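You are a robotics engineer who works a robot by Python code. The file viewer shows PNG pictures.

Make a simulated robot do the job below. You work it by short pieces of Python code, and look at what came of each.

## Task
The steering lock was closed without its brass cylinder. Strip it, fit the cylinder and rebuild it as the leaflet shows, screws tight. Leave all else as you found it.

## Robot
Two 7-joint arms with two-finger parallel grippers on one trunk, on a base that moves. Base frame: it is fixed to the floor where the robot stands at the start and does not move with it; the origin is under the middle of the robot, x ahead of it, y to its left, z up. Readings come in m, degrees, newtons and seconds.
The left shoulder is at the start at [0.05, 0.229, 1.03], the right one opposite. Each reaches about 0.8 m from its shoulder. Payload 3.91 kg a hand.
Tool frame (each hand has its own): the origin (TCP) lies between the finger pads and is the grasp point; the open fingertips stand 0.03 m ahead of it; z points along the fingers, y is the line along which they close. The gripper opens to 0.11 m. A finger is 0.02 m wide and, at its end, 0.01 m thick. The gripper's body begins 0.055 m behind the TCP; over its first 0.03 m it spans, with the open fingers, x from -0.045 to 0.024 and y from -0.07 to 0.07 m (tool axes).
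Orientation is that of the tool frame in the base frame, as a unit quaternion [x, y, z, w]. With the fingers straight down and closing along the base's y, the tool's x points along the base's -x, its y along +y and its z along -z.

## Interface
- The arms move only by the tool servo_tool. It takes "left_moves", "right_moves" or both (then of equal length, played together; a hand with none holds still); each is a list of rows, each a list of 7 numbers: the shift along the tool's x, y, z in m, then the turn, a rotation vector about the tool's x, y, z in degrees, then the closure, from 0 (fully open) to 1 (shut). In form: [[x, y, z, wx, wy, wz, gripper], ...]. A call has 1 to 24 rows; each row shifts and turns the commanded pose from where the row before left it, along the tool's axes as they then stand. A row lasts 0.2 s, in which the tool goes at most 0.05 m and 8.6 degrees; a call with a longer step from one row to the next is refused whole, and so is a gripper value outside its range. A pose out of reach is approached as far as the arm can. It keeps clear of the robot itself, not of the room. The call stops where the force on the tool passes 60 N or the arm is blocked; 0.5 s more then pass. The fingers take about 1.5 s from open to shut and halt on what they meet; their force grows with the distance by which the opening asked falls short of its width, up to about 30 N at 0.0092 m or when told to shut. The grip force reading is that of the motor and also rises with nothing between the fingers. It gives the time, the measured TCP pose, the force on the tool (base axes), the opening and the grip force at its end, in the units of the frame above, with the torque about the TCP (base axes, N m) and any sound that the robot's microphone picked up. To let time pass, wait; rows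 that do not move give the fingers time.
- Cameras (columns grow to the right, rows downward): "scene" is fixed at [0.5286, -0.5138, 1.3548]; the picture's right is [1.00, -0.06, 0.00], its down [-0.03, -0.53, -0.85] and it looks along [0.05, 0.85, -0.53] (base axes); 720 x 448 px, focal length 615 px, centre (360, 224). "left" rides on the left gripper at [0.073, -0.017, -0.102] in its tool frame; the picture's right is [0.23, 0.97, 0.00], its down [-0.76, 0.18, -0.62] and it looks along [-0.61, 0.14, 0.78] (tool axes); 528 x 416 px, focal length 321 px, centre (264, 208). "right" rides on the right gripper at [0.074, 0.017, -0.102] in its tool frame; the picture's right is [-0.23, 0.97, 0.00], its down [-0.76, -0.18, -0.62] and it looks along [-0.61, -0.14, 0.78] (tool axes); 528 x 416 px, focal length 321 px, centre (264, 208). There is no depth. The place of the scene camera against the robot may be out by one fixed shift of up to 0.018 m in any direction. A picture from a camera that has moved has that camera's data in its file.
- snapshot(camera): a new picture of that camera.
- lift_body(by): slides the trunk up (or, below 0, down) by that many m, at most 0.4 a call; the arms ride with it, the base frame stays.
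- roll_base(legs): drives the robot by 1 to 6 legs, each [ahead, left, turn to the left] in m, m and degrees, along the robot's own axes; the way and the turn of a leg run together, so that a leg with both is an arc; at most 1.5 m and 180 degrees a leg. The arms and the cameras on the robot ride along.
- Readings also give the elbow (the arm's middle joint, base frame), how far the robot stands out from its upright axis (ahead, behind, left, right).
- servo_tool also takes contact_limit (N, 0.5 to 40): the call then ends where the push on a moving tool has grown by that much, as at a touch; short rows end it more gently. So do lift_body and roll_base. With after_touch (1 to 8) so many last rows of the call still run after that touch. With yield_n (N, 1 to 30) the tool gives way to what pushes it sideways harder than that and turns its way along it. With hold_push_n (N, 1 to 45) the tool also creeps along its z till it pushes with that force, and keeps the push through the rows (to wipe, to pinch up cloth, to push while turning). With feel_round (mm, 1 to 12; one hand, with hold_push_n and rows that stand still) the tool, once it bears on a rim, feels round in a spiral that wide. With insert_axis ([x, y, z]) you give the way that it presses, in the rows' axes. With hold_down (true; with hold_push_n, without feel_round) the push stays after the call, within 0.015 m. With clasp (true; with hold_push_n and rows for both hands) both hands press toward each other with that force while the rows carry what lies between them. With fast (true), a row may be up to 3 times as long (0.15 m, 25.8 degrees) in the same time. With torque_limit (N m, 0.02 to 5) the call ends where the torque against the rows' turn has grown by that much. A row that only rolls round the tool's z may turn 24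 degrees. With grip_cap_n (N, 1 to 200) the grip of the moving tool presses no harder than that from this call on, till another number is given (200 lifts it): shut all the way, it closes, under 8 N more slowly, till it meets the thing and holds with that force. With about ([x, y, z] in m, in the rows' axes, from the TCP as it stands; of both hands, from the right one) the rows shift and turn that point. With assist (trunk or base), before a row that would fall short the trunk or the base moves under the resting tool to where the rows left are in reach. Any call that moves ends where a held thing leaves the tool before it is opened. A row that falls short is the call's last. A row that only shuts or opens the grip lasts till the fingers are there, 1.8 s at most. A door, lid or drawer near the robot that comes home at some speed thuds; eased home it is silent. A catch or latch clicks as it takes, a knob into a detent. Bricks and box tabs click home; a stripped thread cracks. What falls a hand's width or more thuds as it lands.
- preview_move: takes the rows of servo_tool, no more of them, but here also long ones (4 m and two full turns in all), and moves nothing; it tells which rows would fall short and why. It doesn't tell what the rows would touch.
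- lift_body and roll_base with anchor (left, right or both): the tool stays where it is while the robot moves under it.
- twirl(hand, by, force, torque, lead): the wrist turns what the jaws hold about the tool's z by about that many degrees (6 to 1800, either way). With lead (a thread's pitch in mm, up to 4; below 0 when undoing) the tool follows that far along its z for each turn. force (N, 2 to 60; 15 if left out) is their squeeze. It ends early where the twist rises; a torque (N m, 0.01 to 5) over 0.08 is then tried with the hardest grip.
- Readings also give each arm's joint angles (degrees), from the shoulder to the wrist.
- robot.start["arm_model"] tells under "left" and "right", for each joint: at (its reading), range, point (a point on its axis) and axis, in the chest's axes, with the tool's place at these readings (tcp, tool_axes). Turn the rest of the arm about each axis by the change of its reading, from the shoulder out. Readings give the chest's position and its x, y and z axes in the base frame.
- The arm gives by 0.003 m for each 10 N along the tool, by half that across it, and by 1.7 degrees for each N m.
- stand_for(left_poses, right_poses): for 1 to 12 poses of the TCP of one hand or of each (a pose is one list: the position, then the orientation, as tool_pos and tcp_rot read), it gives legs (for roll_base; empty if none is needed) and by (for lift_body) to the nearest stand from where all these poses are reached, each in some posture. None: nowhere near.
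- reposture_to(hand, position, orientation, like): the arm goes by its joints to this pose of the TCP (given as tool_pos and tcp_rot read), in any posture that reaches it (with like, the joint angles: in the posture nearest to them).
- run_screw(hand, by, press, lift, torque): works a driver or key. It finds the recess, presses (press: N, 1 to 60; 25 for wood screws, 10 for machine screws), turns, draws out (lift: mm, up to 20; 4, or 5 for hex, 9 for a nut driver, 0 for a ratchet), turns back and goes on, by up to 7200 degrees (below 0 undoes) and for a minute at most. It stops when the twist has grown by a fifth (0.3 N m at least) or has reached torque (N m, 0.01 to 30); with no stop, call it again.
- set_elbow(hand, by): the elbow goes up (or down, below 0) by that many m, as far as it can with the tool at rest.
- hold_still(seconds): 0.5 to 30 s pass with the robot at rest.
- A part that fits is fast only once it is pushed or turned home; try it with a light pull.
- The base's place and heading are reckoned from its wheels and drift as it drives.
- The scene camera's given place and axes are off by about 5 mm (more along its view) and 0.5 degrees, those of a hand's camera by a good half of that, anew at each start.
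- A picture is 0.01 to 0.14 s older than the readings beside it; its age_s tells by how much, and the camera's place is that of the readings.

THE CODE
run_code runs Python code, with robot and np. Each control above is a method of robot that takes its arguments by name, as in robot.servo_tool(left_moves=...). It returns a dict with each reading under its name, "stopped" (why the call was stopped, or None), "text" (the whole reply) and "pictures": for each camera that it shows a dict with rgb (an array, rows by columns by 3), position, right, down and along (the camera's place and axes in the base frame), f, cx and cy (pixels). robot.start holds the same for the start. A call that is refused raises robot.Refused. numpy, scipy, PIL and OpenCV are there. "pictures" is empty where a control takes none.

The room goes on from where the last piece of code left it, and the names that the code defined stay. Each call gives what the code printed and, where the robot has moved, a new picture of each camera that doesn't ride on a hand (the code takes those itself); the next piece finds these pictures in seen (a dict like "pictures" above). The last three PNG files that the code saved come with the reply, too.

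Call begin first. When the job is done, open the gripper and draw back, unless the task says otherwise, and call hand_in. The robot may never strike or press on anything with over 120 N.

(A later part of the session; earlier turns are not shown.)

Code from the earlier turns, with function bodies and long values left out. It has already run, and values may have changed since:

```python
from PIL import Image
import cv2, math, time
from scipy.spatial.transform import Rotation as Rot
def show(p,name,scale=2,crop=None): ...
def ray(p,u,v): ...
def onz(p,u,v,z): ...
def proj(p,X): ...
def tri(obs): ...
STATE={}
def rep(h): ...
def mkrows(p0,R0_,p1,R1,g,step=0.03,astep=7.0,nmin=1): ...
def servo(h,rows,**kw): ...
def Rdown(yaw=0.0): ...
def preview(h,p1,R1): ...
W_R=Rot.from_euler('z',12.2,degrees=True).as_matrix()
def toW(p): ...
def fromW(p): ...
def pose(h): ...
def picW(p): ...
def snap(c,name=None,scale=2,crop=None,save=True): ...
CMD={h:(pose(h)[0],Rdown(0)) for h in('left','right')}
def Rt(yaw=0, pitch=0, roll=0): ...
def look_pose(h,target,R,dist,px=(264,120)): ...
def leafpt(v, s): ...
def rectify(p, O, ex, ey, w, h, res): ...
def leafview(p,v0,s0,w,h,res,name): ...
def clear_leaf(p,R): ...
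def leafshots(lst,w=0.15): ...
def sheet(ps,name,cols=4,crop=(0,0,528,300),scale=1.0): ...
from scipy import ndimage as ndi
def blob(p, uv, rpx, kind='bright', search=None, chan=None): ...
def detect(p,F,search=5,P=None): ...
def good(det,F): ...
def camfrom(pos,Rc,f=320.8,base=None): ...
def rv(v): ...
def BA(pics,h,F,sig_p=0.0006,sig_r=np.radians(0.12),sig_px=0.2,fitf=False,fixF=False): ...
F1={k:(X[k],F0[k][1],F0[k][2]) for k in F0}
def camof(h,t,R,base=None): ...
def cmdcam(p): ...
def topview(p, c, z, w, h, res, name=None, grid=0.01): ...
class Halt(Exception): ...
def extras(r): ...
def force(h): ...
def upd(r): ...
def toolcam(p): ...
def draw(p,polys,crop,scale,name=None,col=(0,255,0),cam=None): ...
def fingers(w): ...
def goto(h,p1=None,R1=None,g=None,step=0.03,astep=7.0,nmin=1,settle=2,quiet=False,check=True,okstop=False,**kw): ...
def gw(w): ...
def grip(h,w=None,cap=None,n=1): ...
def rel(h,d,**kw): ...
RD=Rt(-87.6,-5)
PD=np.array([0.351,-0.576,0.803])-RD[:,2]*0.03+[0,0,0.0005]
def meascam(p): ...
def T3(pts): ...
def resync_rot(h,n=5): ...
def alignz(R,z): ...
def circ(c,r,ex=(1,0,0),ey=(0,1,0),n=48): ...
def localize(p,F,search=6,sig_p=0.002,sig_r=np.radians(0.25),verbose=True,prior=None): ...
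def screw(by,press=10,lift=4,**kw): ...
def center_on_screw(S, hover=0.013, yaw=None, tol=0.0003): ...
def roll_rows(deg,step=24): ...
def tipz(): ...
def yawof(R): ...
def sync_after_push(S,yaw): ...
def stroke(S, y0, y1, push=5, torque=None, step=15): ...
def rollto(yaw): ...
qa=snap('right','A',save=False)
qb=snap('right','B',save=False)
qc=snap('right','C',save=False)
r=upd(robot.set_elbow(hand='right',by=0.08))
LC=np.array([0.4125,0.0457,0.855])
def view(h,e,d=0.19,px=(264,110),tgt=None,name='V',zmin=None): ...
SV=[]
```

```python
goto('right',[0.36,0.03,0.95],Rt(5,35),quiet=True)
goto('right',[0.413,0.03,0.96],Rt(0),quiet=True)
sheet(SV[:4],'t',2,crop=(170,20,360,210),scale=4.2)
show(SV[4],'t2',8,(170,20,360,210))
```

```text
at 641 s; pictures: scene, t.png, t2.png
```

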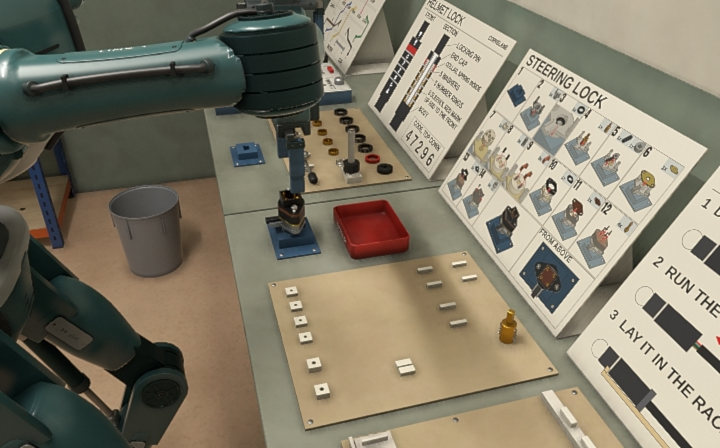

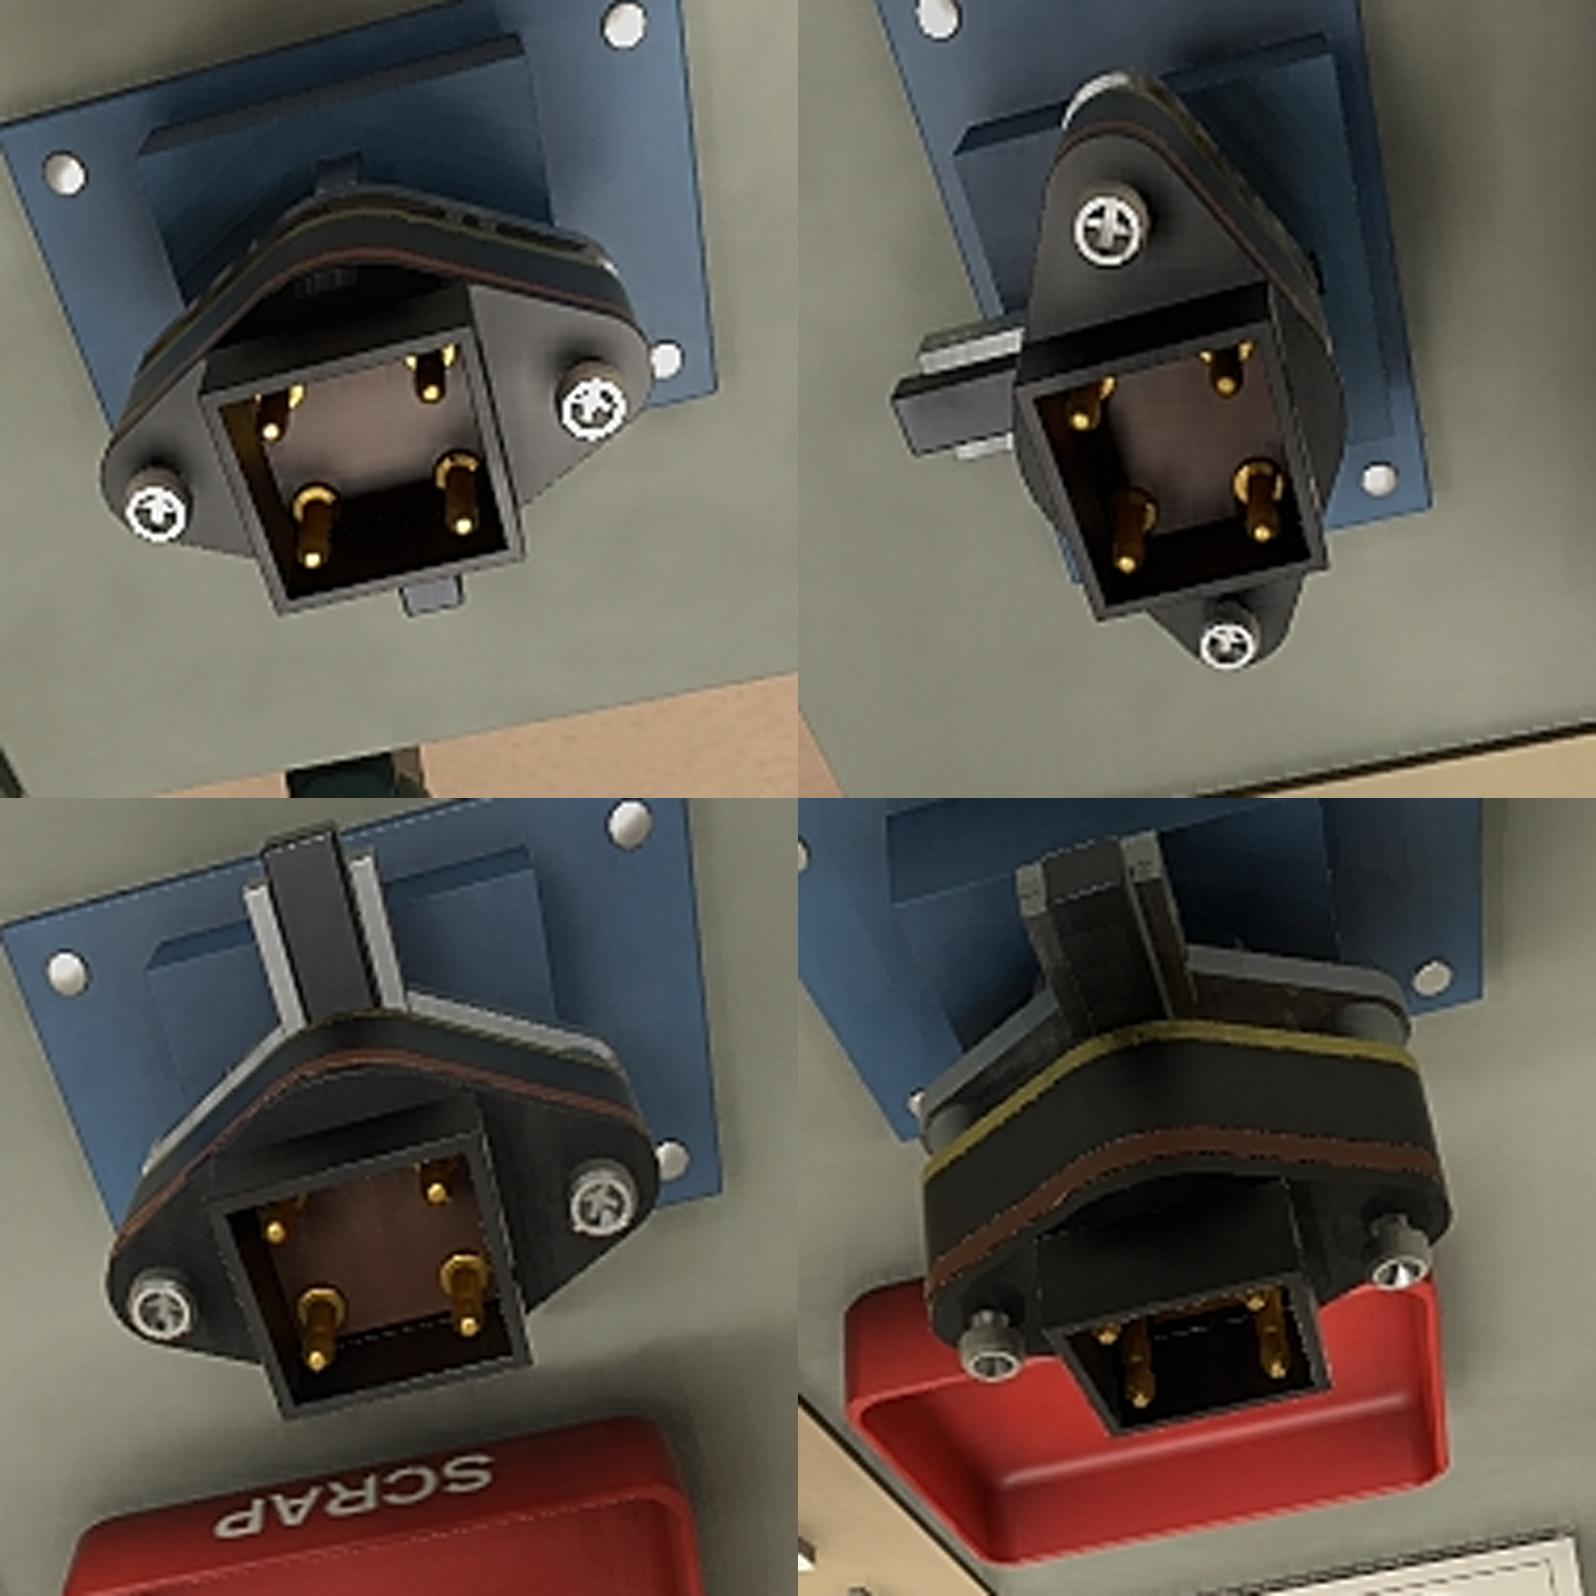

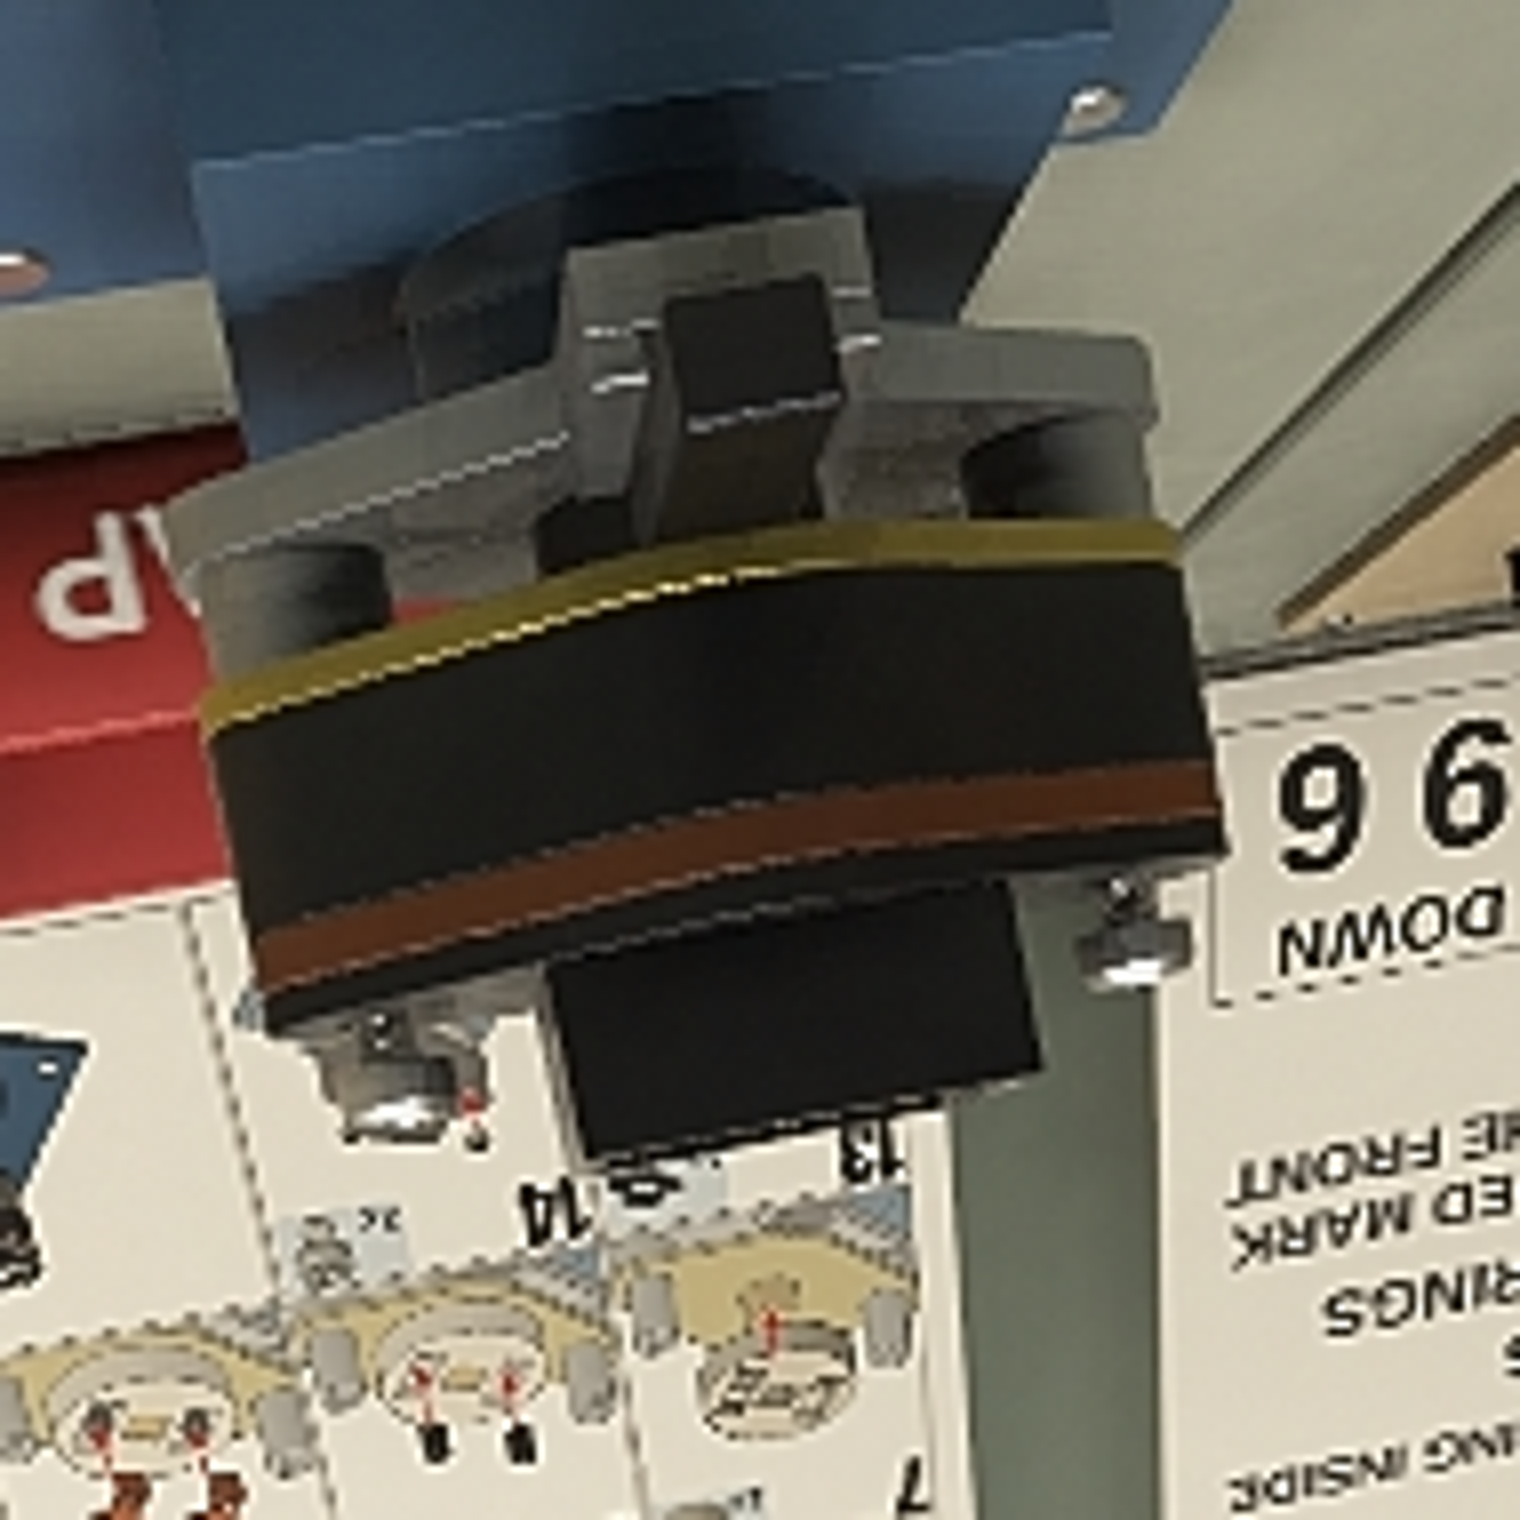

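```python
from scipy.spatial import ConvexHull
def rect(a,b,c=(0,0)): return np.array([[c[0]+a/2,c[1]-b/2],[c[0]+a/2,c[1]+b/2],[c[0]-a/2,c[1]+b/2],[c[0]-a/2,c[1]-b/2]])
def ring(r,c=(0,0),n=32): t=np.arange(n)*2*np.pi/n;return np.stack([c[0]+r*np.cos(t),c[1]+r*np.sin(t)],1)
def loz(R=0.022,r=0.0085,d=0.029):
    a=np.arcsin((R-r)/d);P=[]
    for t in np.linspace(-a,a,7): P.append([R*np.cos(t),R*np.sin(t)])
    for t in np.linspace(a,np.pi-a,11): P.append([r*np.cos(t),d+r*np.sin(t)])
    P=np.array(P);return np.vstack([P,-P])
def densify(P,ns):
    # P closed polygon (CCW); ns samples per side (int or list); returns points, tangents
    Q=np.roll(P,-1,0);out=[];T=[]
    for i,(a,b) in enumerate(zip(P,Q)):
        n=ns[i] if hasattr(ns,'__len__') else ns
        for k in range(n): out.append(a+(b-a)*(k+0.5+ (0.0))/n);T.append((b-a)/np.linalg.norm(b-a))
    return np.array(out),np.array(T)
LOZN=([1]*6+[10]+[1]*10+[10])*2
def curve(P,z,ns=1,tag=''):
    X,T=densify(P,ns);return (np.c_[X,np.full(len(X),z)],np.c_[T,np.zeros(len(T))],tag)
def vline(xy,z0,z1,n=4,tag=''):
    z=z0+(z1-z0)*(np.arange(n)+.5)/n;return (np.c_[np.tile(xy,(n,1)),z],np.tile([0,0,1.],(n,1)),tag)
def projN(c,X):
    d=X-c['position'];w=d@c['along'];return np.stack([c['cx']+c['f']*(d@c['right'])/w,c['cy']+c['f']*(d@c['down'])/w],1)
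def hidden(Xl,Cl,prism,eps=0.00025):
    P,z0,z1=prism;Q=np.roll(P,-1,0);N=np.stack([(Q-P)[:,1],-(Q-P)[:,0]],1);N/=np.linalg.norm(N,axis=1)[:,None]
    A=np.vstack([np.c_[N,np.zeros(len(N))],[0,0,1],[0,0,-1]]);b=np.r_[(N*P).sum(1),z1,-z0]-eps
    D=Cl-Xl;num=b[None]-Xl@A.T;den=D@A.T
    with np.errstate(divide='ignore',invalid='ignore'): t=num/den
    lo=np.where(den<0,t,-np.inf).max(1).clip(0,None);hi=np.where(den>0,t,np.inf).min(1).clip(None,1)
    return lo<hi
def hand_solids(w):
    return [(rect(0.022,0.0115,(0,s*(w/2+0.0052))),-0.06,0.031) for s in(-1,1)]+[(rect(0.022,0.0155,(0,s*(w/2+0.0075))),-0.06,0.003) for s in(-1,1)]+[(rect(0.072,0.146,(-0.0105,0)),-0.09,-0.053)]
def xf(T,X): return X@T[1].T+T[0]
def visible(X,c,solids):
    vis=np.ones(len(X),bool)
    for T,prs in solids:
        Xl=(X-T[0])@T[1];Cl=T[1].T@(c['position']-T[0])
        for pr in prs: vis&=~hidden(Xl,Cl,pr)
    uv=projN(c,X);vis&=(uv[:,0]>3)&(uv[:,0]<525)&(uv[:,1]>3)&(uv[:,1]<290)&((X-c['position'])@c['along']>0.02)
    return vis
def findedges(p,c,X,T,rad,minstr=6):
    if 'lin' not in p: p['lin']=p['rgb'].astype(np.float32)
    uv=projN(c,X);t=projN(c,X+T*1e-4)-uv;t/=np.linalg.norm(t,axis=1)[:,None]+1e-12;n=np.stack([-t[:,1],t[:,0]],1)
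    s=np.arange(-rad-1.5,rad+1.51,0.25);prof=0
    for o in(-1,0,1):
        G=uv[:,None]+s[None,:,None]*n[:,None]+o*t[:,None]-0.5
        prof=prof+cv2.remap(p['lin'],G[...,0].astype(np.float32),G[...,1].astype(np.float32),cv2.INTER_CUBIC,borderMode=cv2.BORDER_REPLICATE)/3
    g=np.linalg.norm(ndi.gaussian_filter1d(prof,2.2,axis=1,order=1,mode='nearest'),axis=2)*4
    wgt=np.exp(-0.5*(s/(rad*0.8))**2);wgt[np.abs(s)>rad]=0
    pk=np.zeros_like(g);pk[:,1:-1]=np.where((g[:,1:-1]>=g[:,:-2])&(g[:,1:-1]>g[:,2:]),np.minimum(g[:,1:-1],40+0.1*g[:,1:-1]),0)
    i=(pk*wgt).argmax(1).clip(1,len(s)-2);k=np.arange(len(X))
    a,b,cc=g[k,i-1],g[k,i],g[k,i+1];off=s[i]+0.25*0.5*(a-cc)/np.minimum(a-2*b+cc,-1e-6)
    ok=(b>minstr)&((pk*wgt).max(1)>0)
    return uv+n*off[:,None],n,ok,b
def P6(T0,x): return (T0[0]+np.array(x[:3]),rv(x[3:6])@T0[1])
def efit(views,model,x0,sig,rads=(3,2,1.2,1.2),posesig=(0.0015,np.radians(0.2)),sigpx=0.35,verbose=True,blobs=None):
    # views: list of pictures with 'pose' (prior tool pose) and 'w'; model(x,i,pose)->(curves[(X,T,tag)] in world, solids[(T,prisms)])
    x0=np.array(x0,float);sig=np.array(sig,float);n=len(views);m=len(x0);z=np.zeros(m+6*n)
    ps=np.r_[[posesig[0]]*3,[posesig[1]]*3];S_=np.r_[sig,np.tile(ps,n)]
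    def state(z):
        x=x0+z[:m]*sig;return x,[P6(v['pose'],z[m+6*i:m+6*i+6]*ps) for i,v in enumerate(views)]
    for rad in rads:
        x,poses=state(z);obs=[]
        for i,v in enumerate(views):
            cur,sol=model(x,i,poses[i]);c=camof(v['cam'],*poses[i])
            X=np.vstack([q[0] for q in cur]);T=np.vstack([q[1] for q in cur])
            vis=visible(X,c,sol+[(poses[i],hand_solids(v['w']))]);tg,nn,ok,st=findedges(v,c,X,T,rad)
            bl=good(detect(v,blobs,3,P=c),blobs) if blobs else {}
            obs.append((vis&ok,tg,nn,bl))
        def res(z):
            x,poses=state(z);r=[]
            for i,v in enumerate(views):
                cur,_=model(x,i,poses[i]);c=camof(v['cam'],*poses[i]);k,tg,nn,bl=obs[i]
                X=np.vstack([q[0] for q in cur])[k];r.append(((projN(c,X)-tg[k])*nn[k]).sum(1)/sigpx)
                for kk,uv in bl.items(): r.append((proj(c,blobs[kk][0])-uv)/0.2)
            return np.concatenate(r)
        for it in range(3):
            r=res(z);J=np.stack([(res(z+np.eye(len(z))[j]*1e-3)-r)/1e-3 for j in range(len(z))],1) if it==0 else J
            w=1/(1+(r/(1.2*max(1,rad/1.2)))**2)
            H=J.T@(J*w[:,None])+np.eye(len(z));z=z-np.linalg.solve(H,J.T@(w*r)+z)
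    x,poses=state(z);r=res(z);sd=np.sqrt(np.diag(np.linalg.inv(H)))*S_
    cams=[]
    for i,v in enumerate(views):
        c=camof(v['cam'],*poses[i],base=v);c['pose']=poses[i];c['obs']=obs[i];c['model']=model(x,i,poses[i]);cams.append(c)
        if verbose: print(' view',i,v['cam'],'n',obs[i][0].sum(),'dpose',(z[m+6*i:m+6*i+3]*ps[:3]*1e3).round(2),np.degrees(z[m+6*i+3:m+6*i+6]*ps[3:]).round(2))
    if verbose: print(' med |r| px',(np.median(np.abs(r))*sigpx).round(2))
    return x,sd[:m],cams
def drawfit(c,crop,scale,col=(0,255,0)):
    a=cv2.resize(np.ascontiguousarray(c['rgb'][crop[1]:crop[3],crop[0]:crop[2]]),None,fx=scale,fy=scale,interpolation=cv2.INTER_CUBIC)
    cur,sol=c['model'];X=np.vstack([q[0] for q in cur]);vis=visible(X,c,sol+[(c['pose'],hand_solids(c['w']))])
    for uv in (projN(c,X[vis])-crop[:2])*scale-0.5: cv2.circle(a,tuple(np.round(uv*8).astype(int).tolist()),8,col,-1,cv2.LINE_AA,3)
    return a
def tile(ims,name,cols=2):
    h=max(i.shape[0] for i in ims);w=max(i.shape[1] for i in ims)
    ims=[np.pad(i,((0,h-i.shape[0]),(0,w-i.shape[1]),(0,0))) for i in ims]
    while len(ims)%cols: ims.append(ims[0]*0)
    Image.fromarray(np.vstack([np.hstack(ims[i:i+cols]) for i in range(0,len(ims),cols)])).save(name+'.png')
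def place(T,curs): return [(xf(T,X),Tn@T[1].T,tag) for X,Tn,tag in curs]
def Tz(x,y,z,yaw=0,rx=0,ry=0): return (np.array([x,y,z]),rv([rx,ry,0])@rv([0,0,yaw]))
_snap=snap
def snap(c,name=None,scale=2,crop=None,save=True):
    p=_snap(c,name,scale,crop,save)
    if c in CMD: p['pose']=p['cmd'];p['w']=STATE[c+'_opening']
    return p
for v in SV: v['pose']=v['cmd'];v['w']=0.11
names='fx fy fyaw pa pb pz ba bb bz lx ly lz lyaw lrx lry R r ty ts tb tc hc ca cb'.split()
x0=[0.4124,0.0456,0,0.072,0.110,0.803,0.058,0.060,0.821, 0.4124,0.0456,0.8535,0,0,0, 0.022,0.0085,0.0025,0.0135,0.003,0.0025,0.0135,0.032,0.034]
sg=[.002,.002,.02,.002,.002,.002,.003,.003,.004, .002,.002,.003,.03,.02,.02, .001,.001,.0005,.001,.0005,.0005,.001,.001,.001]
def model0(x,i,ps):
    g=dict(zip(names,x));Tf=Tz(g['fx'],g['fy'],0,g['fyaw']);Tl=Tz(g['lx'],g['ly'],g['lz'],g['lyaw'],g['lrx'],g['lry'])
    L=loz(g['R'],g['r']);z1=g['ts'];z2=z1+g['tb'];z3=z2+g['tc'];z4=z3+g['hc'];col=rect(g['ca'],g['cb'])
    cf=[curve(rect(g['pa'],g['pb']),g['pz'],12),curve(rect(g['ba'],g['bb']),g['bz'],8)]
    cl=[curve(L,z,LOZN) for z in(-g['ty'],0,z1,z2,z3)]+[curve(col,z4,8)]
    sol=[(Tf,[(rect(g['ba'],g['bb']),0.8,g['bz'])]),(Tl,[(L,-0.016,z3),(col,z3,z4),(rect(0.05,0.02,(-0.02,0)),-0.018,-0.003),(ring(0.005,(0,0.029),8),z3,z3+.009),(ring(0.005,(0,-0.029),8),z3,z3+.009)])]
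    return place(Tf,cf)+place(Tl,cl),sol
FS={k:F1[k] for k in F1 if k not in('sR','sL')}
cams=[]
for v in SV:
    c=localize(v,FS);c['model']=model0(x0,0,None);cams.append(c)
tile([drawfit(c,(150,0,380,210),2.7) for c in cams],'t',3)
```

```text
loc right ['mat', 'mat2', 'h1', 'bBR'] rms 0.03 true-cmd [-0.23 -0.3   2.1 ] [-0.23  0.04 -0.15]
loc right ['bFL', 'mat', 'h1', 'bBR'] rms 0.08 true-cmd [-0.06 -0.4   1.91] [ 0.02  0.14 -0.33]
loc right ['bFR', 'bBL', 'mat', 'mat2', 'h1', 'h2'] rms 0.08 true-cmd [0.41 0.26 1.14] [-0.17 -0.   -0.28]
loc right ['mat', 'mat2', 'h1'] rms 0.09 true-cmd [-0.54  0.3   2.14] [ 0.2  -0.16 -0.2 ]
loc right [] rms - true-cmd [0. 0. 0.] [0. 0. 0.]
at 641 s; pictures: t.png
```

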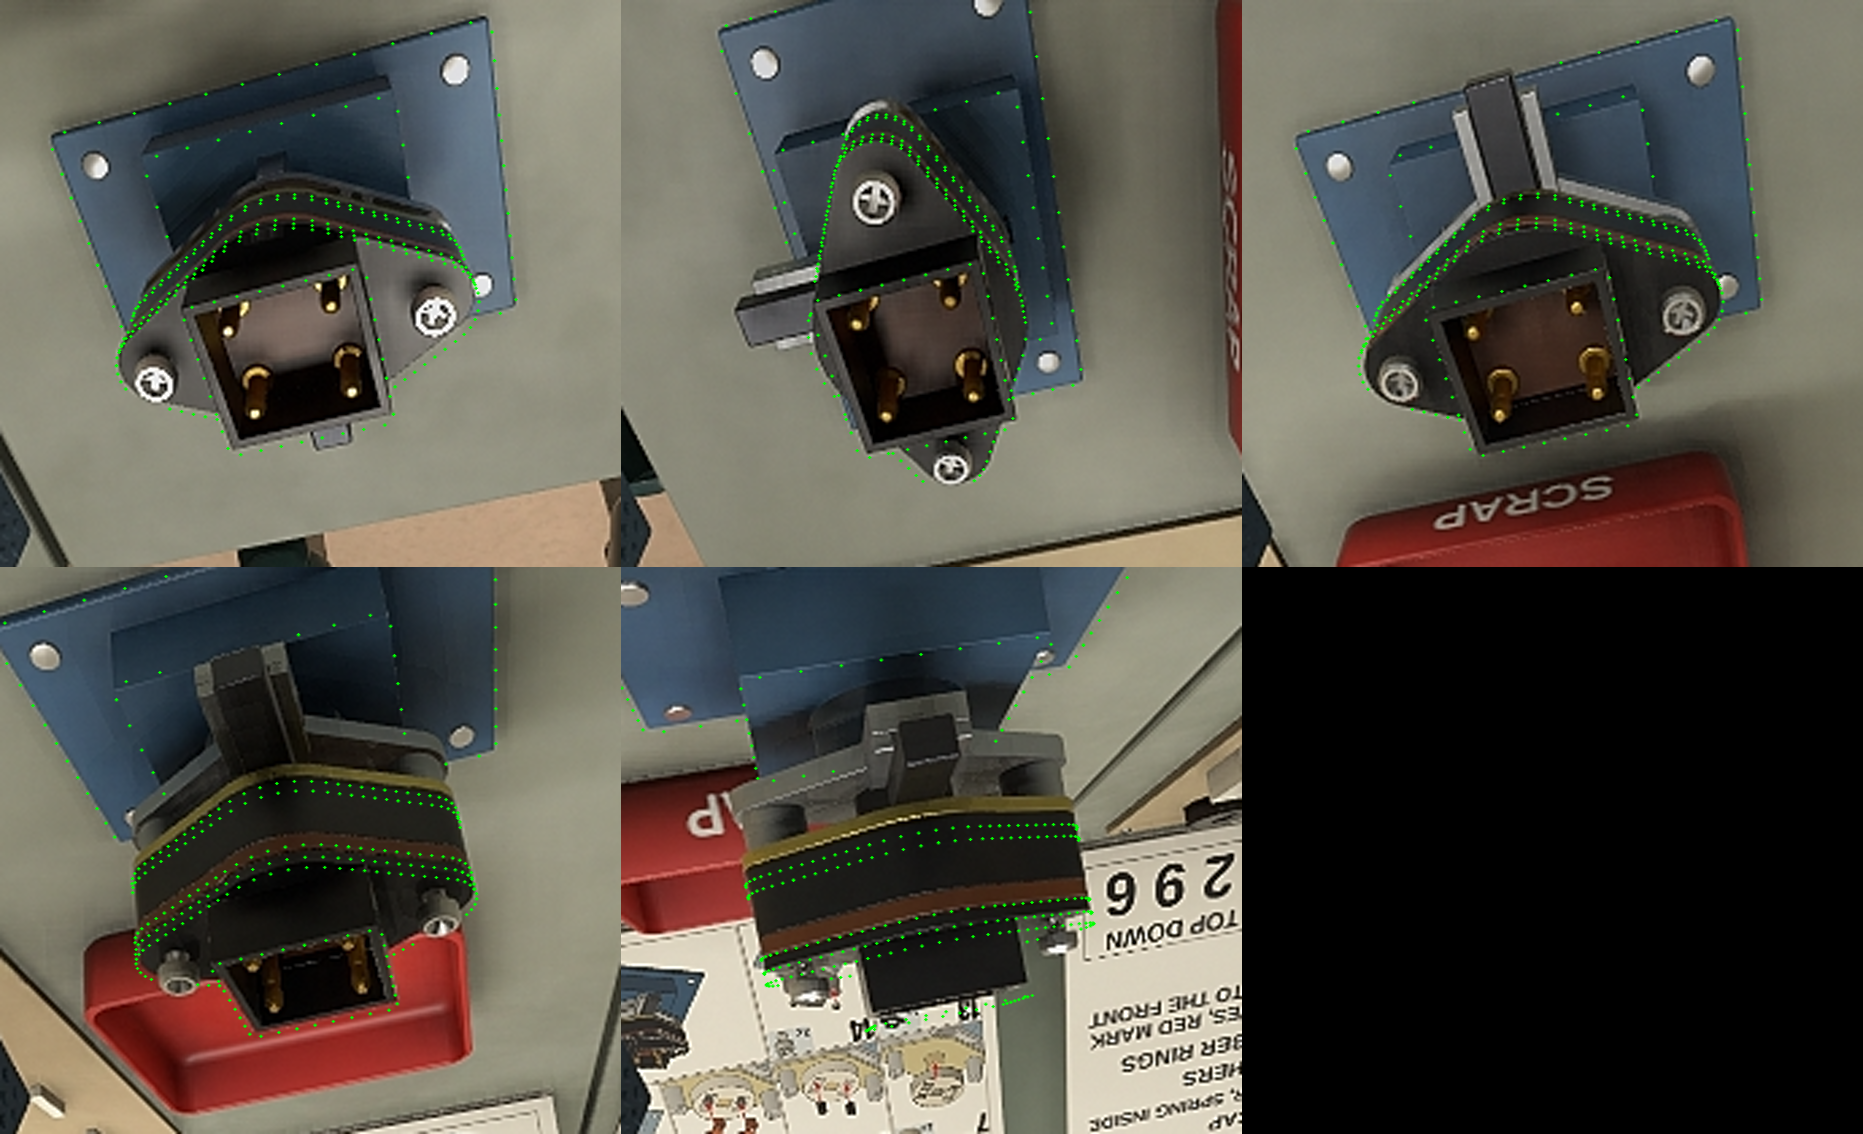

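```python
for v,c in zip(SV,cams): v['pose']=c['pose']
SV[4]['pose']=P6(SV[4]['cmd'],[0,0,0.0019,0,0,np.radians(-0.25)])
x0[names.index('lz')]=0.8510;x0[names.index('pz')]=0.8035;x0[names.index('bz')]=0.8225
t0=time.time()
x,sd,cams=efit(SV,model0,x0,sg,rads=(3,2,1.5,1.2,1.2),blobs=FS)
print(time.time()-t0)
for n_,a,b in zip(names,x,sd): print(n_,'%.5f +- %.5f'%(a,b),end='; ')
tile([drawfit(c,(150,0,380,210),2.7) for c in cams],'t',3)
```

```text
view 0 right n 269 dpose [ 0.08 -0.61  0.04] [ 0.18  0.06 -0.05]
 view 1 right n 244 dpose [-0.6   0.27 -0.1 ] [-0.13 -0.25 -0.02]
 view 2 right n 245 dpose [-0.63  0.1  -0.09] [-0.07 -0.29  0.02]
 view 3 right n 244 dpose [-0.32 -0.04 -0.23] [-0.05 -0.1   0.09]
 view 4 right n 266 dpose [-1.93  0.3  -0.36] [-0.04  0.25 -0.18]
 med |r| px 0.2
8.960417747497559
fx 0.41261 +- 0.00005; fy 0.04546 +- 0.00006; fyaw 0.00240 +- 0.00085; pa 0.07211 +- 0.00008; pb 0.10980 +- 0.00009; pz 0.80179 +- 0.00016; ba 0.05949 +- 0.00014; bb 0.05969 +- 0.00010; bz 0.82074 +- 0.00016; lx 0.41249 +- 0.00008; ly 0.04562 +- 0.00008; lz 0.84883 +- 0.00013; lyaw 0.01976 +- 0.00081; lrx 0.00032 +- 0.00091; lry 0.00636 +- 0.00148; R 0.02189 +- 0.00003; r 0.00831 +- 0.00002; ty 0.00002 +- 0.00004; ts 0.01456 +- 0.00005; tb 0.00433 +- 0.00004; tc 0.00269 +- 0.00004; hc 0.01379 +- 0.00005; ca 0.03126 +- 0.00007; cb 0.03340 +- 0.00006;
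at 641 s; pictures: t.png
```

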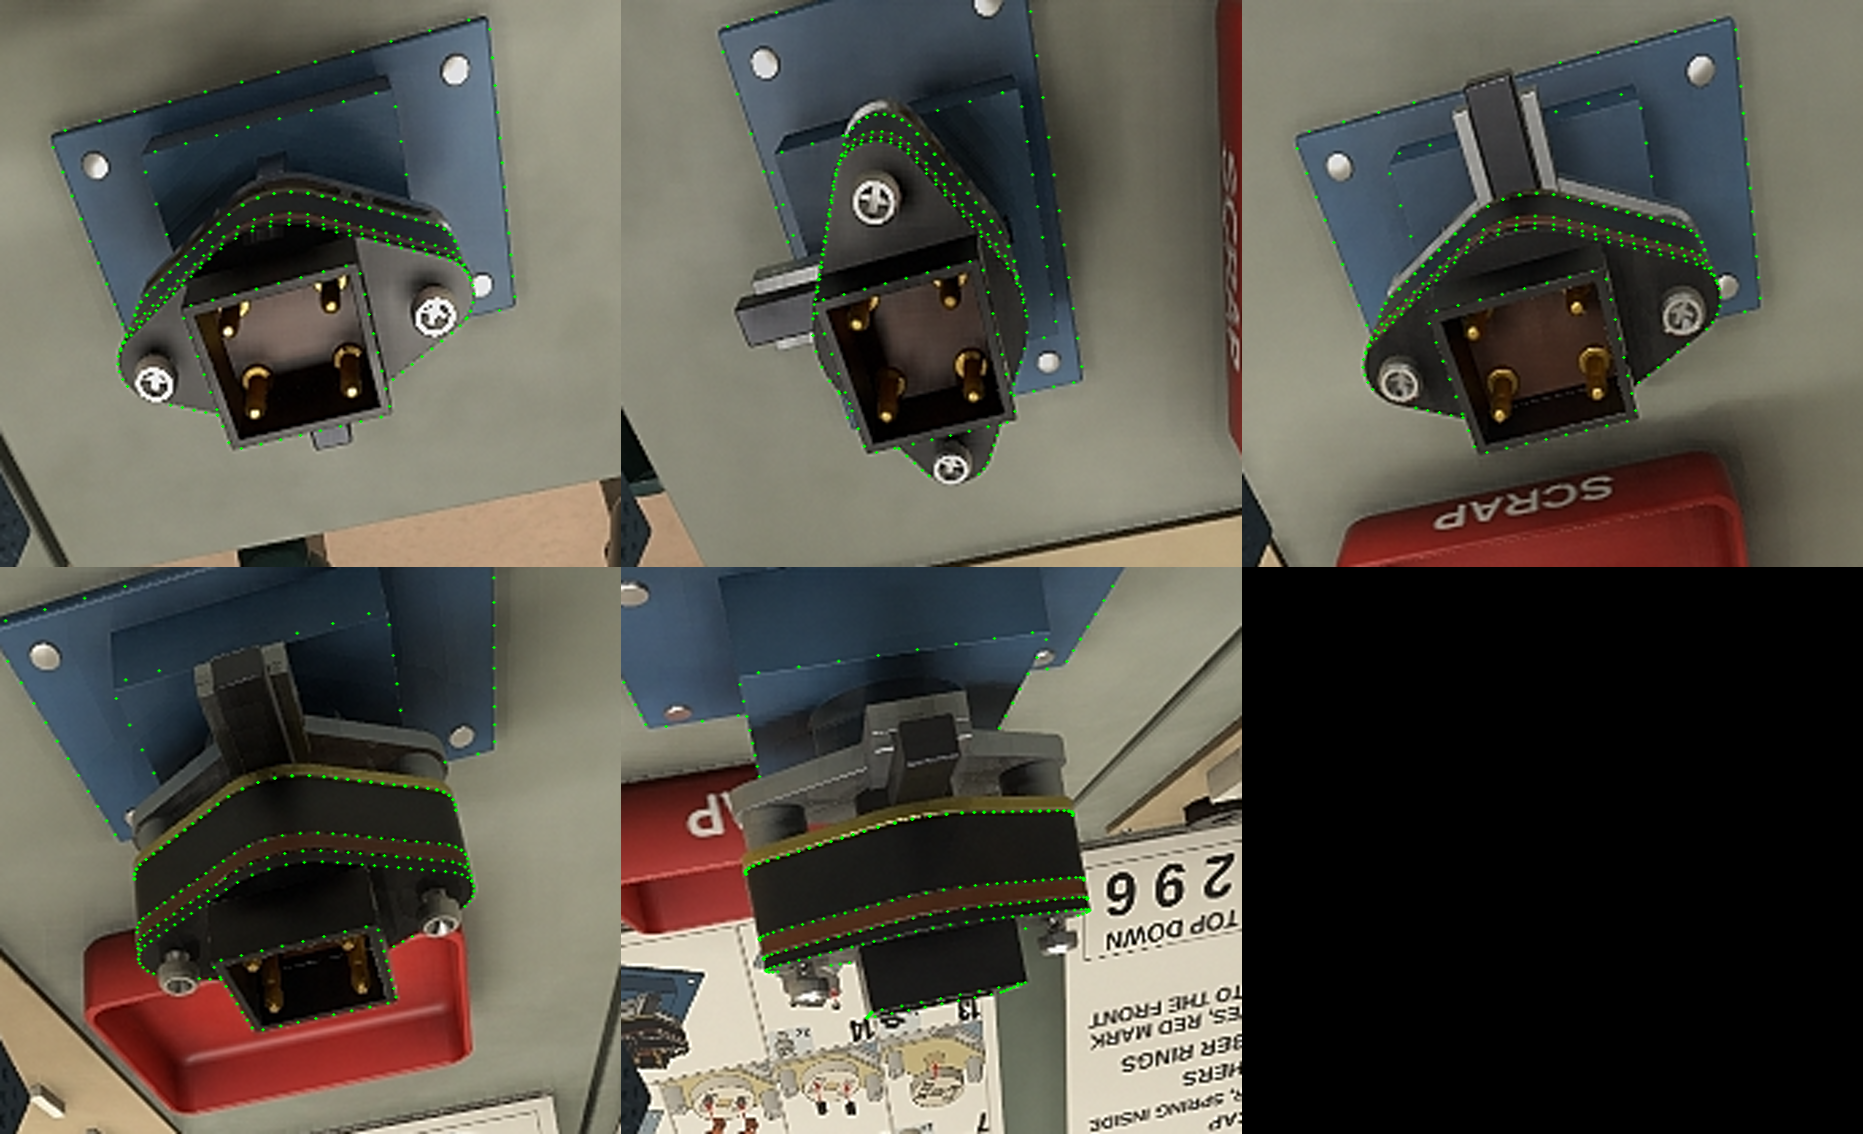

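```python
for v,c in zip(SV,cams): v['pose']=c['pose']
x[names.index('ty')]=0.003;x[names.index('tb')]=0.0038;x[names.index('ts')]=0.0148
x,sd,cams=efit(SV,model0,x,np.array(sg)*0.5,rads=(1.5,1.2,1.2),blobs=FS)
for n_,a,b in zip(names,x,sd): print(n_,'%.5f'%a,end='; ')
G=dict(zip(names,x));print()
TF=Tz(G['fx'],G['fy'],0,G['fyaw'])
FIXC=place(TF,[curve(rect(G['pa'],G['pb']),G['pz'],12),curve(rect(G['ba'],G['bb']),G['bz'],8)]);FIXS=[(TF,[(rect(G['ba'],G['bb']),0.8,G['bz'])])]
def packmodel(T):
    L=loz(G['R'],G['r']);z1=G['ts'];z2=z1+G['tb'];z3=z2+G['tc'];z4=z3+G['hc'];col=rect(G['ca'],G['cb'])
    cl=[curve(L,z,LOZN) for z in(0,z1,z2,z3)]+[curve(col,z4,8)]
    return place(T,cl),[(T,[(L,0,z3),(col,z3,z4),(ring(0.005,(0,0.029),8),z3,z3+.009),(ring(0.005,(0,-0.029),8),z3,z3+.009)])]
TL=Tz(G['lx'],G['ly'],G['lz'],G['lyaw'],G['lrx'],G['lry'])
def static_model(x,i,ps):
    c,s=packmodel(TL);return FIXC+c,FIXS+s+[(TL,[(loz(),-0.016,0),(rect(0.05,0.02,(-0.02,0)),-0.018,-0.003)])]
def where(h,prior=None):
    q=snap(h,'V',save=False)
    c=localize(q,FS,verbose=False);q['pose']=c['pose']
    _,_,cs=efit([q],static_model,[],[],rads=(2,1.2),blobs=FS,verbose=False)
    t,R=cs[0]['pose'];return (t-CMD[h][0])*1e3,np.degrees(Rot.from_matrix(R@CMD[h][1].T).as_rotvec()),t
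goto('right',[0.4125,0.0456,0.935],Rt(-90),settle=4)
print(where('right'))
for ax_ in range(3):
    for s in(1,1,1,-1,-1,-1,-1,1):
        d=np.zeros(3);d[ax_]=s*0.0003;rel('right',d,quiet=True,settle=3)
        e,a,t=where('right');print(ax_,s,'cmd',((CMD['right'][0]-[0.4125,0.0456,0.935])*1e3).round(1),'true-cmd',e.round(2),a.round(2),'meas-cmd',((pose('right')[0]-CMD['right'][0])*1e3).round(1),STATE['chest position'][2])
```

```text
view 0 right n 269 dpose [-0.07 -0.04 -0.01] [ 0.01 -0.03 -0.  ]
 view 1 right n 245 dpose [-0.06 -0.02 -0.1 ] [ 0.   -0.03 -0.  ]
 view 2 right n 245 dpose [-0.16  0.    0.02] [-0.   -0.05  0.  ]
 view 3 right n 243 dpose [-0.09  0.01 -0.07] [-0.02 -0.04  0.01]
 view 4 right n 269 dpose [-0.14  0.14 -0.07] [-0.04 -0.01 -0.07]
 med |r| px 0.18
fx 0.41259; fy 0.04544; fyaw 0.00223; pa 0.07213; pb 0.10985; pz 0.80167; ba 0.05949; bb 0.05968; bz 0.82063; lx 0.41255; ly 0.04560; lz 0.84872; lyaw 0.02030; lrx -0.00039; lry 0.00247; R 0.02184; r 0.00829; ty 0.00306; ts 0.01459; tb 0.00435; tc 0.00271; hc 0.01380; ca 0.03127; cb 0.03340; 
right at [0.4134 0.0481 0.9376] err [0.9 2.5 2.6] deg [-0.18 -0.14 -0.43] F [ 0.4 -0.1  0.4] open 0.1098 gf 0.1 J [95.3, 6.0, -103.4, 90.7, -84.9, 77.2, -6.0] 
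(array([-0.546 ,  0.7266,  2.1206]), array([-0.2537, -0.3956, -0.3753]), array([0.412 , 0.0463, 0.9371]))
0 1 cmd [0.3 0.  0. ] true-cmd [-0.71  0.59  2.12] [-0.25 -0.35 -0.36] meas-cmd [0.7 2.4 2.6] 1.1686
0 1 cmd [0.6 0.  0. ] true-cmd [-0.06  0.39  2.2 ] [-0.26 -0.4  -0.36] meas-cmd [0.5 0.7 2.8] 1.1686
0 1 cmd [0.9 0.  0. ] true-cmd [-0.38  0.32  2.15] [-0.25 -0.4  -0.37] meas-cmd [0.1 0.7 2.8] 1.1686
0 -1 cmd [0.6 0.  0. ] true-cmd [-0.09  0.37  2.18] [-0.25 -0.41 -0.36] meas-cmd [0.4 0.7 2.8] 1.1686
0 -1 cmd [0.3 0.  0. ] true-cmd [0.21 0.41 2.22] [-0.27 -0.39 -0.35] meas-cmd [0.7 0.7 2.8] 1.1686
0 -1 cmd [0. 0. 0.] true-cmd [-0.46  0.65  2.21] [-0.25 -0.38 -0.35] meas-cmd [0.1 1.8 2.4] 1.1686
0 -1 cmd [-0.3  0.   0. ] true-cmd [-0.22  0.69  2.15] [-0.26 -0.39 -0.34] meas-cmd [0.4 1.8 2.4] 1.1686
0 1 cmd [0. 0. 0.] true-cmd [-0.41  0.59  2.1 ] [-0.25 -0.36 -0.36] meas-cmd [0.1 1.8 2.4] 1.1686
1 1 cmd [0.  0.3 0. ] true-cmd [-0.43  0.33  2.16] [-0.25 -0.37 -0.36] meas-cmd [0.1 1.5 2.4] 1.1686
1 1 cmd [0.  0.6 0. ] true-cmd [-0.45  0.06  2.2 ] [-0.26 -0.37 -0.35] meas-cmd [0.1 1.2 2.4] 1.1686
1 1 cmd [0.  0.9 0. ] true-cmd [-0.15  0.72  2.14] [-0.26 -0.39 -0.34] meas-cmd [-0.7  1.7  2.6] 1.1686
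1 -1 cmd [0.  0.6 0. ] true-cmd [-0.21  1.04  2.11] [-0.27 -0.39 -0.31] meas-cmd [-0.7  2.   2.6] 1.1686
1 -1 cmd [0.  0.3 0. ] true-cmd [-0.42  0.36  2.2 ] [-0.26 -0.37 -0.35] meas-cmd [-0.6  0.8  1.7] 1.1686
1 -1 cmd [0. 0. 0.] true-cmd [-0.46  0.67  2.2 ] [-0.25 -0.39 -0.36] meas-cmd [-0.6  1.1  1.7] 1.1686
1 -1 cmd [ 0.  -0.3  0. ] true-cmd [-0.47  0.99  2.19] [-0.25 -0.39 -0.36] meas-cmd [-0.6  1.5  1.7] 1.1686
1 1 cmd [0. 0. 0.] true-cmd [-0.46  0.7   2.19] [-0.26 -0.38 -0.35] meas-cmd [-0.6  1.1  1.7] 1.1686
2 1 cmd [0.  0.  0.3] true-cmd [-0.45  0.68  1.88] [-0.26 -0.37 -0.35] meas-cmd [-0.6  1.1  1.4] 1.1686
2 1 cmd [0.  0.  0.6] true-cmd [-0.52  0.73  2.59] [-0.27 -0.39 -0.35] meas-cmd [0.3 2.1 2.2] 1.1686
2 1 cmd [0.  0.  0.9] true-cmd [-0.43  0.67  2.3 ] [-0.26 -0.38 -0.37] meas-cmd [0.3 2.  1.8] 1.1686
2 -1 cmd [0.  0.  0.6] true-cmd [-0.43  0.71  2.56] [-0.27 -0.35 -0.36] meas-cmd [0.3 2.1 2.1] 1.1686
2 -1 cmd [0.  0.  0.3] true-cmd [-0.45  0.7   1.79] [-0.26 -0.38 -0.37] meas-cmd [0.5 1.7 1. ] 1.1686
2 -1 cmd [0. 0. 0.] true-cmd [-0.5   0.73  2.17] [-0.26 -0.39 -0.36] meas-cmd [0.5 1.7 1.4] 1.1686
2 -1 cmd [ 0.   0.  -0.3] true-cmd [-0.45  0.71  2.48] [-0.26 -0.38 -0.34] meas-cmd [0.5 1.7 1.7] 1.1686
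2 1 cmd [0. 0. 0.] true-cmd [-0.44  0.7   2.19] [-0.25 -0.37 -0.35] meas-cmd [0.5 1.7 1.4] 1.1686
at 666 s; pictures: scene
```

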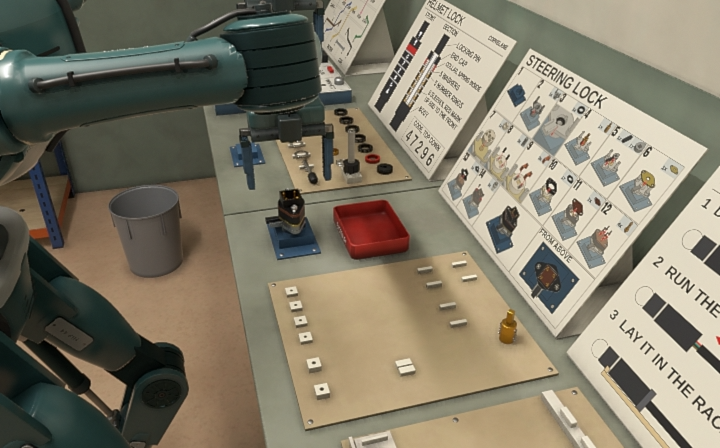

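```python
P0=CMD['right'][0].copy()
for axn,axv in(('z',[0,0,1]),('x',[1,0,0]),('y',[0,1,0])):
    for a in(0.15,0.3,0.45,0.6,0.75,0.9,0.0):
        goto('right',P0,rv(np.radians(a)*np.array(axv))@Rt(-90),quiet=True,settle=3)
        e,an,t=where('right');Rtrue=rv(np.radians(an))@CMD['right'][1]
        print(axn,a,'true pos',e.round(2),'true rot vs nominal',np.degrees(Rot.from_matrix(Rtrue@Rt(-90).T).as_rotvec()).round(2),STATE['right_tcp_rot'])
```

```text
z 0.15 true pos [-0.47  0.71  2.2 ] true rot vs nominal [-0.25 -0.39 -0.35] [0.631, 0.776, 0.0, 0.002]
z 0.3 true pos [-0.47  0.71  2.18] true rot vs nominal [-0.24 -0.38  0.14] [0.628, 0.778, 0.001, 0.001]
z 0.45 true pos [-0.46  0.7   2.2 ] true rot vs nominal [-0.25 -0.39  0.14] [0.628, 0.778, 0.001, 0.001]
z 0.6 true pos [-0.47  0.73  2.24] true rot vs nominal [-0.25 -0.39  0.15] [0.628, 0.778, 0.001, 0.001]
z 0.75 true pos [-0.45  0.72  2.22] true rot vs nominal [-0.25 -0.39  0.14] [0.628, 0.778, 0.001, 0.001]
z 0.9 true pos [-0.45  0.72  2.19] true rot vs nominal [-0.25 -0.37  0.64] [0.624, 0.781, 0.0, 0.001]
z 0.0 true pos [-0.46  0.7   2.12] true rot vs nominal [-0.25 -0.38 -0.35] [0.63, 0.777, 0.0, 0.0]
x 0.15 true pos [-0.48  0.75  2.14] true rot vs nominal [-0.27 -0.38 -0.35] [0.63, 0.777, 0.0, 0.0]
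x 0.3 true pos [-0.56  0.5   2.17] true rot vs nominal [ 0.25 -0.46 -0.32] [0.631, 0.776, 0.004, -0.001]
x 0.45 true pos [-0.51  0.49  2.16] true rot vs nominal [ 0.22 -0.49 -0.34] [0.631, 0.776, 0.004, -0.001]
x 0.6 true pos [-0.51  0.48  2.14] true rot vs nominal [ 0.23 -0.49 -0.34] [0.631, 0.776, 0.004, -0.001]
x 0.75 true pos [-0.47  0.45  2.09] true rot vs nominal [ 0.23 -0.46 -0.34] [0.631, 0.776, 0.004, -0.001]
x 0.9 true pos [-0.4   0.04  2.08] true rot vs nominal [ 0.84 -0.17 -0.36] [0.63, 0.776, 0.005, -0.007]
x 0.0 true pos [-0.48  0.82  2.17] true rot vs nominal [-0.26 -0.38 -0.35] [0.63, 0.776, 0.0, 0.001]
y 0.15 true pos [-0.53  0.69  2.11] true rot vs nominal [-0.24 -0.38 -0.35] [0.63, 0.776, 0.0, 0.001]
y 0.3 true pos [-0.26  0.64  2.12] true rot vs nominal [-0.11  0.09 -0.38] [0.63, 0.777, -0.003, -0.003]
y 0.45 true pos [-0.25  0.63  2.17] true rot vs nominal [-0.12  0.08 -0.37] [0.63, 0.777, -0.003, -0.003]
y 0.6 true pos [-0.27  0.64  2.18] true rot vs nominal [-0.11  0.08 -0.36] [0.63, 0.777, -0.003, -0.003]
y 0.75 true pos [-0.23  0.61  2.15] true rot vs nominal [-0.1   0.11 -0.36] [0.63, 0.777, -0.003, -0.003]
y 0.9 true pos [0.02 0.59 2.16] true rot vs nominal [ 0.02  0.6  -0.38] [0.631, 0.776, -0.006, -0.007]
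y 0.0 true pos [-0.5   0.7   2.16] true rot vs nominal [-0.25 -0.38 -0.35] [0.63, 0.777, -0.001, 0.002]
at 685 s; pictures: scene
```

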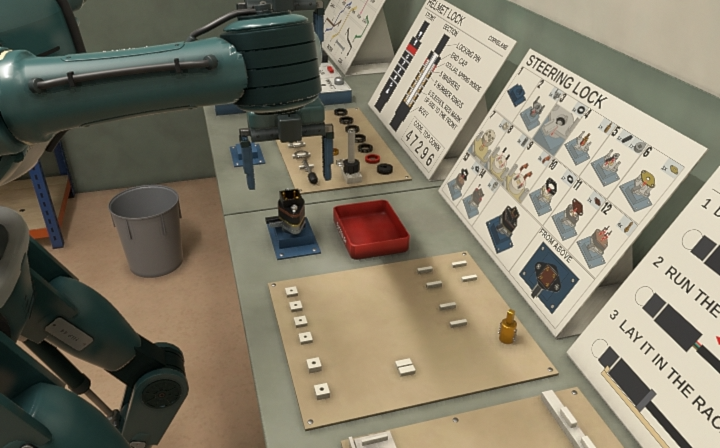

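```python
LAT={'right':np.array([0.4125,0.0456,0.935])+np.array([-0.46,0.70,2.15])*1e-3}
CMD['right']=(LAT['right'].copy(),Rt(-90))
def snapL(p,h='right'):
    d=W_R@(np.array(p,float)-LAT[h]);return LAT[h]+W_R.T@(np.round(d*1000)/1000)
R=Rt(-58,55);p=look_pose('left',LC,R,0.235,px=(264,120));print(p)
goto('left',[0.38,0.19,1.0],Rt(-65,35))
goto('left',p,R,settle=3)
RP=Rt(-88.5)
PP=snapL([G['lx'],G['ly'],0.8803]);print(PP)
goto('right',PP+[0,0,0.04],RP,g=gw(0.056),settle=4)
print(where('right'))
snap('left','A');snap('right','B')
```

```text
[0.3548 0.1313 0.9062]
left at [0.3795 0.189  1.0018] err [-0.5 -1.   1.8] deg [ 0.42  0.17 -0.05] F [-0.1  0.1  0.3] open 0.1104 gf 0.0 J [74.4, 74.6, -75.2, 130.9, 92.8, -58.3, -10.9] 
left at [0.3531 0.1308 0.9068] err [-1.6 -0.5  0.6] deg [ 0.4   0.01 -0.24] F [ 0.3 -0.5 -0.2] open 0.1104 gf 0.1 J [47.7, 72.5, -81.3, 135.0, 43.0, -23.2, 18.0] 
[0.4128 0.0451 0.8801]
right at [0.4124 0.0452 0.9201] err [-0.4  0.1 -0. ] deg [-0.18 -0.15 -0.38] F [ 0.1 -0.4  0.1] open 0.0552 gf 0.0 J [93.5, 5.9, -104.6, 90.1, -86.6, 75.9, -7.8] 
(array([ 0.5456, -0.6257, -0.6347]), array([-0.2495, -0.2911, -0.3685]), array([0.4134, 0.0445, 0.9195]))
at 689 s; pictures: scene, A.png, B.png
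```

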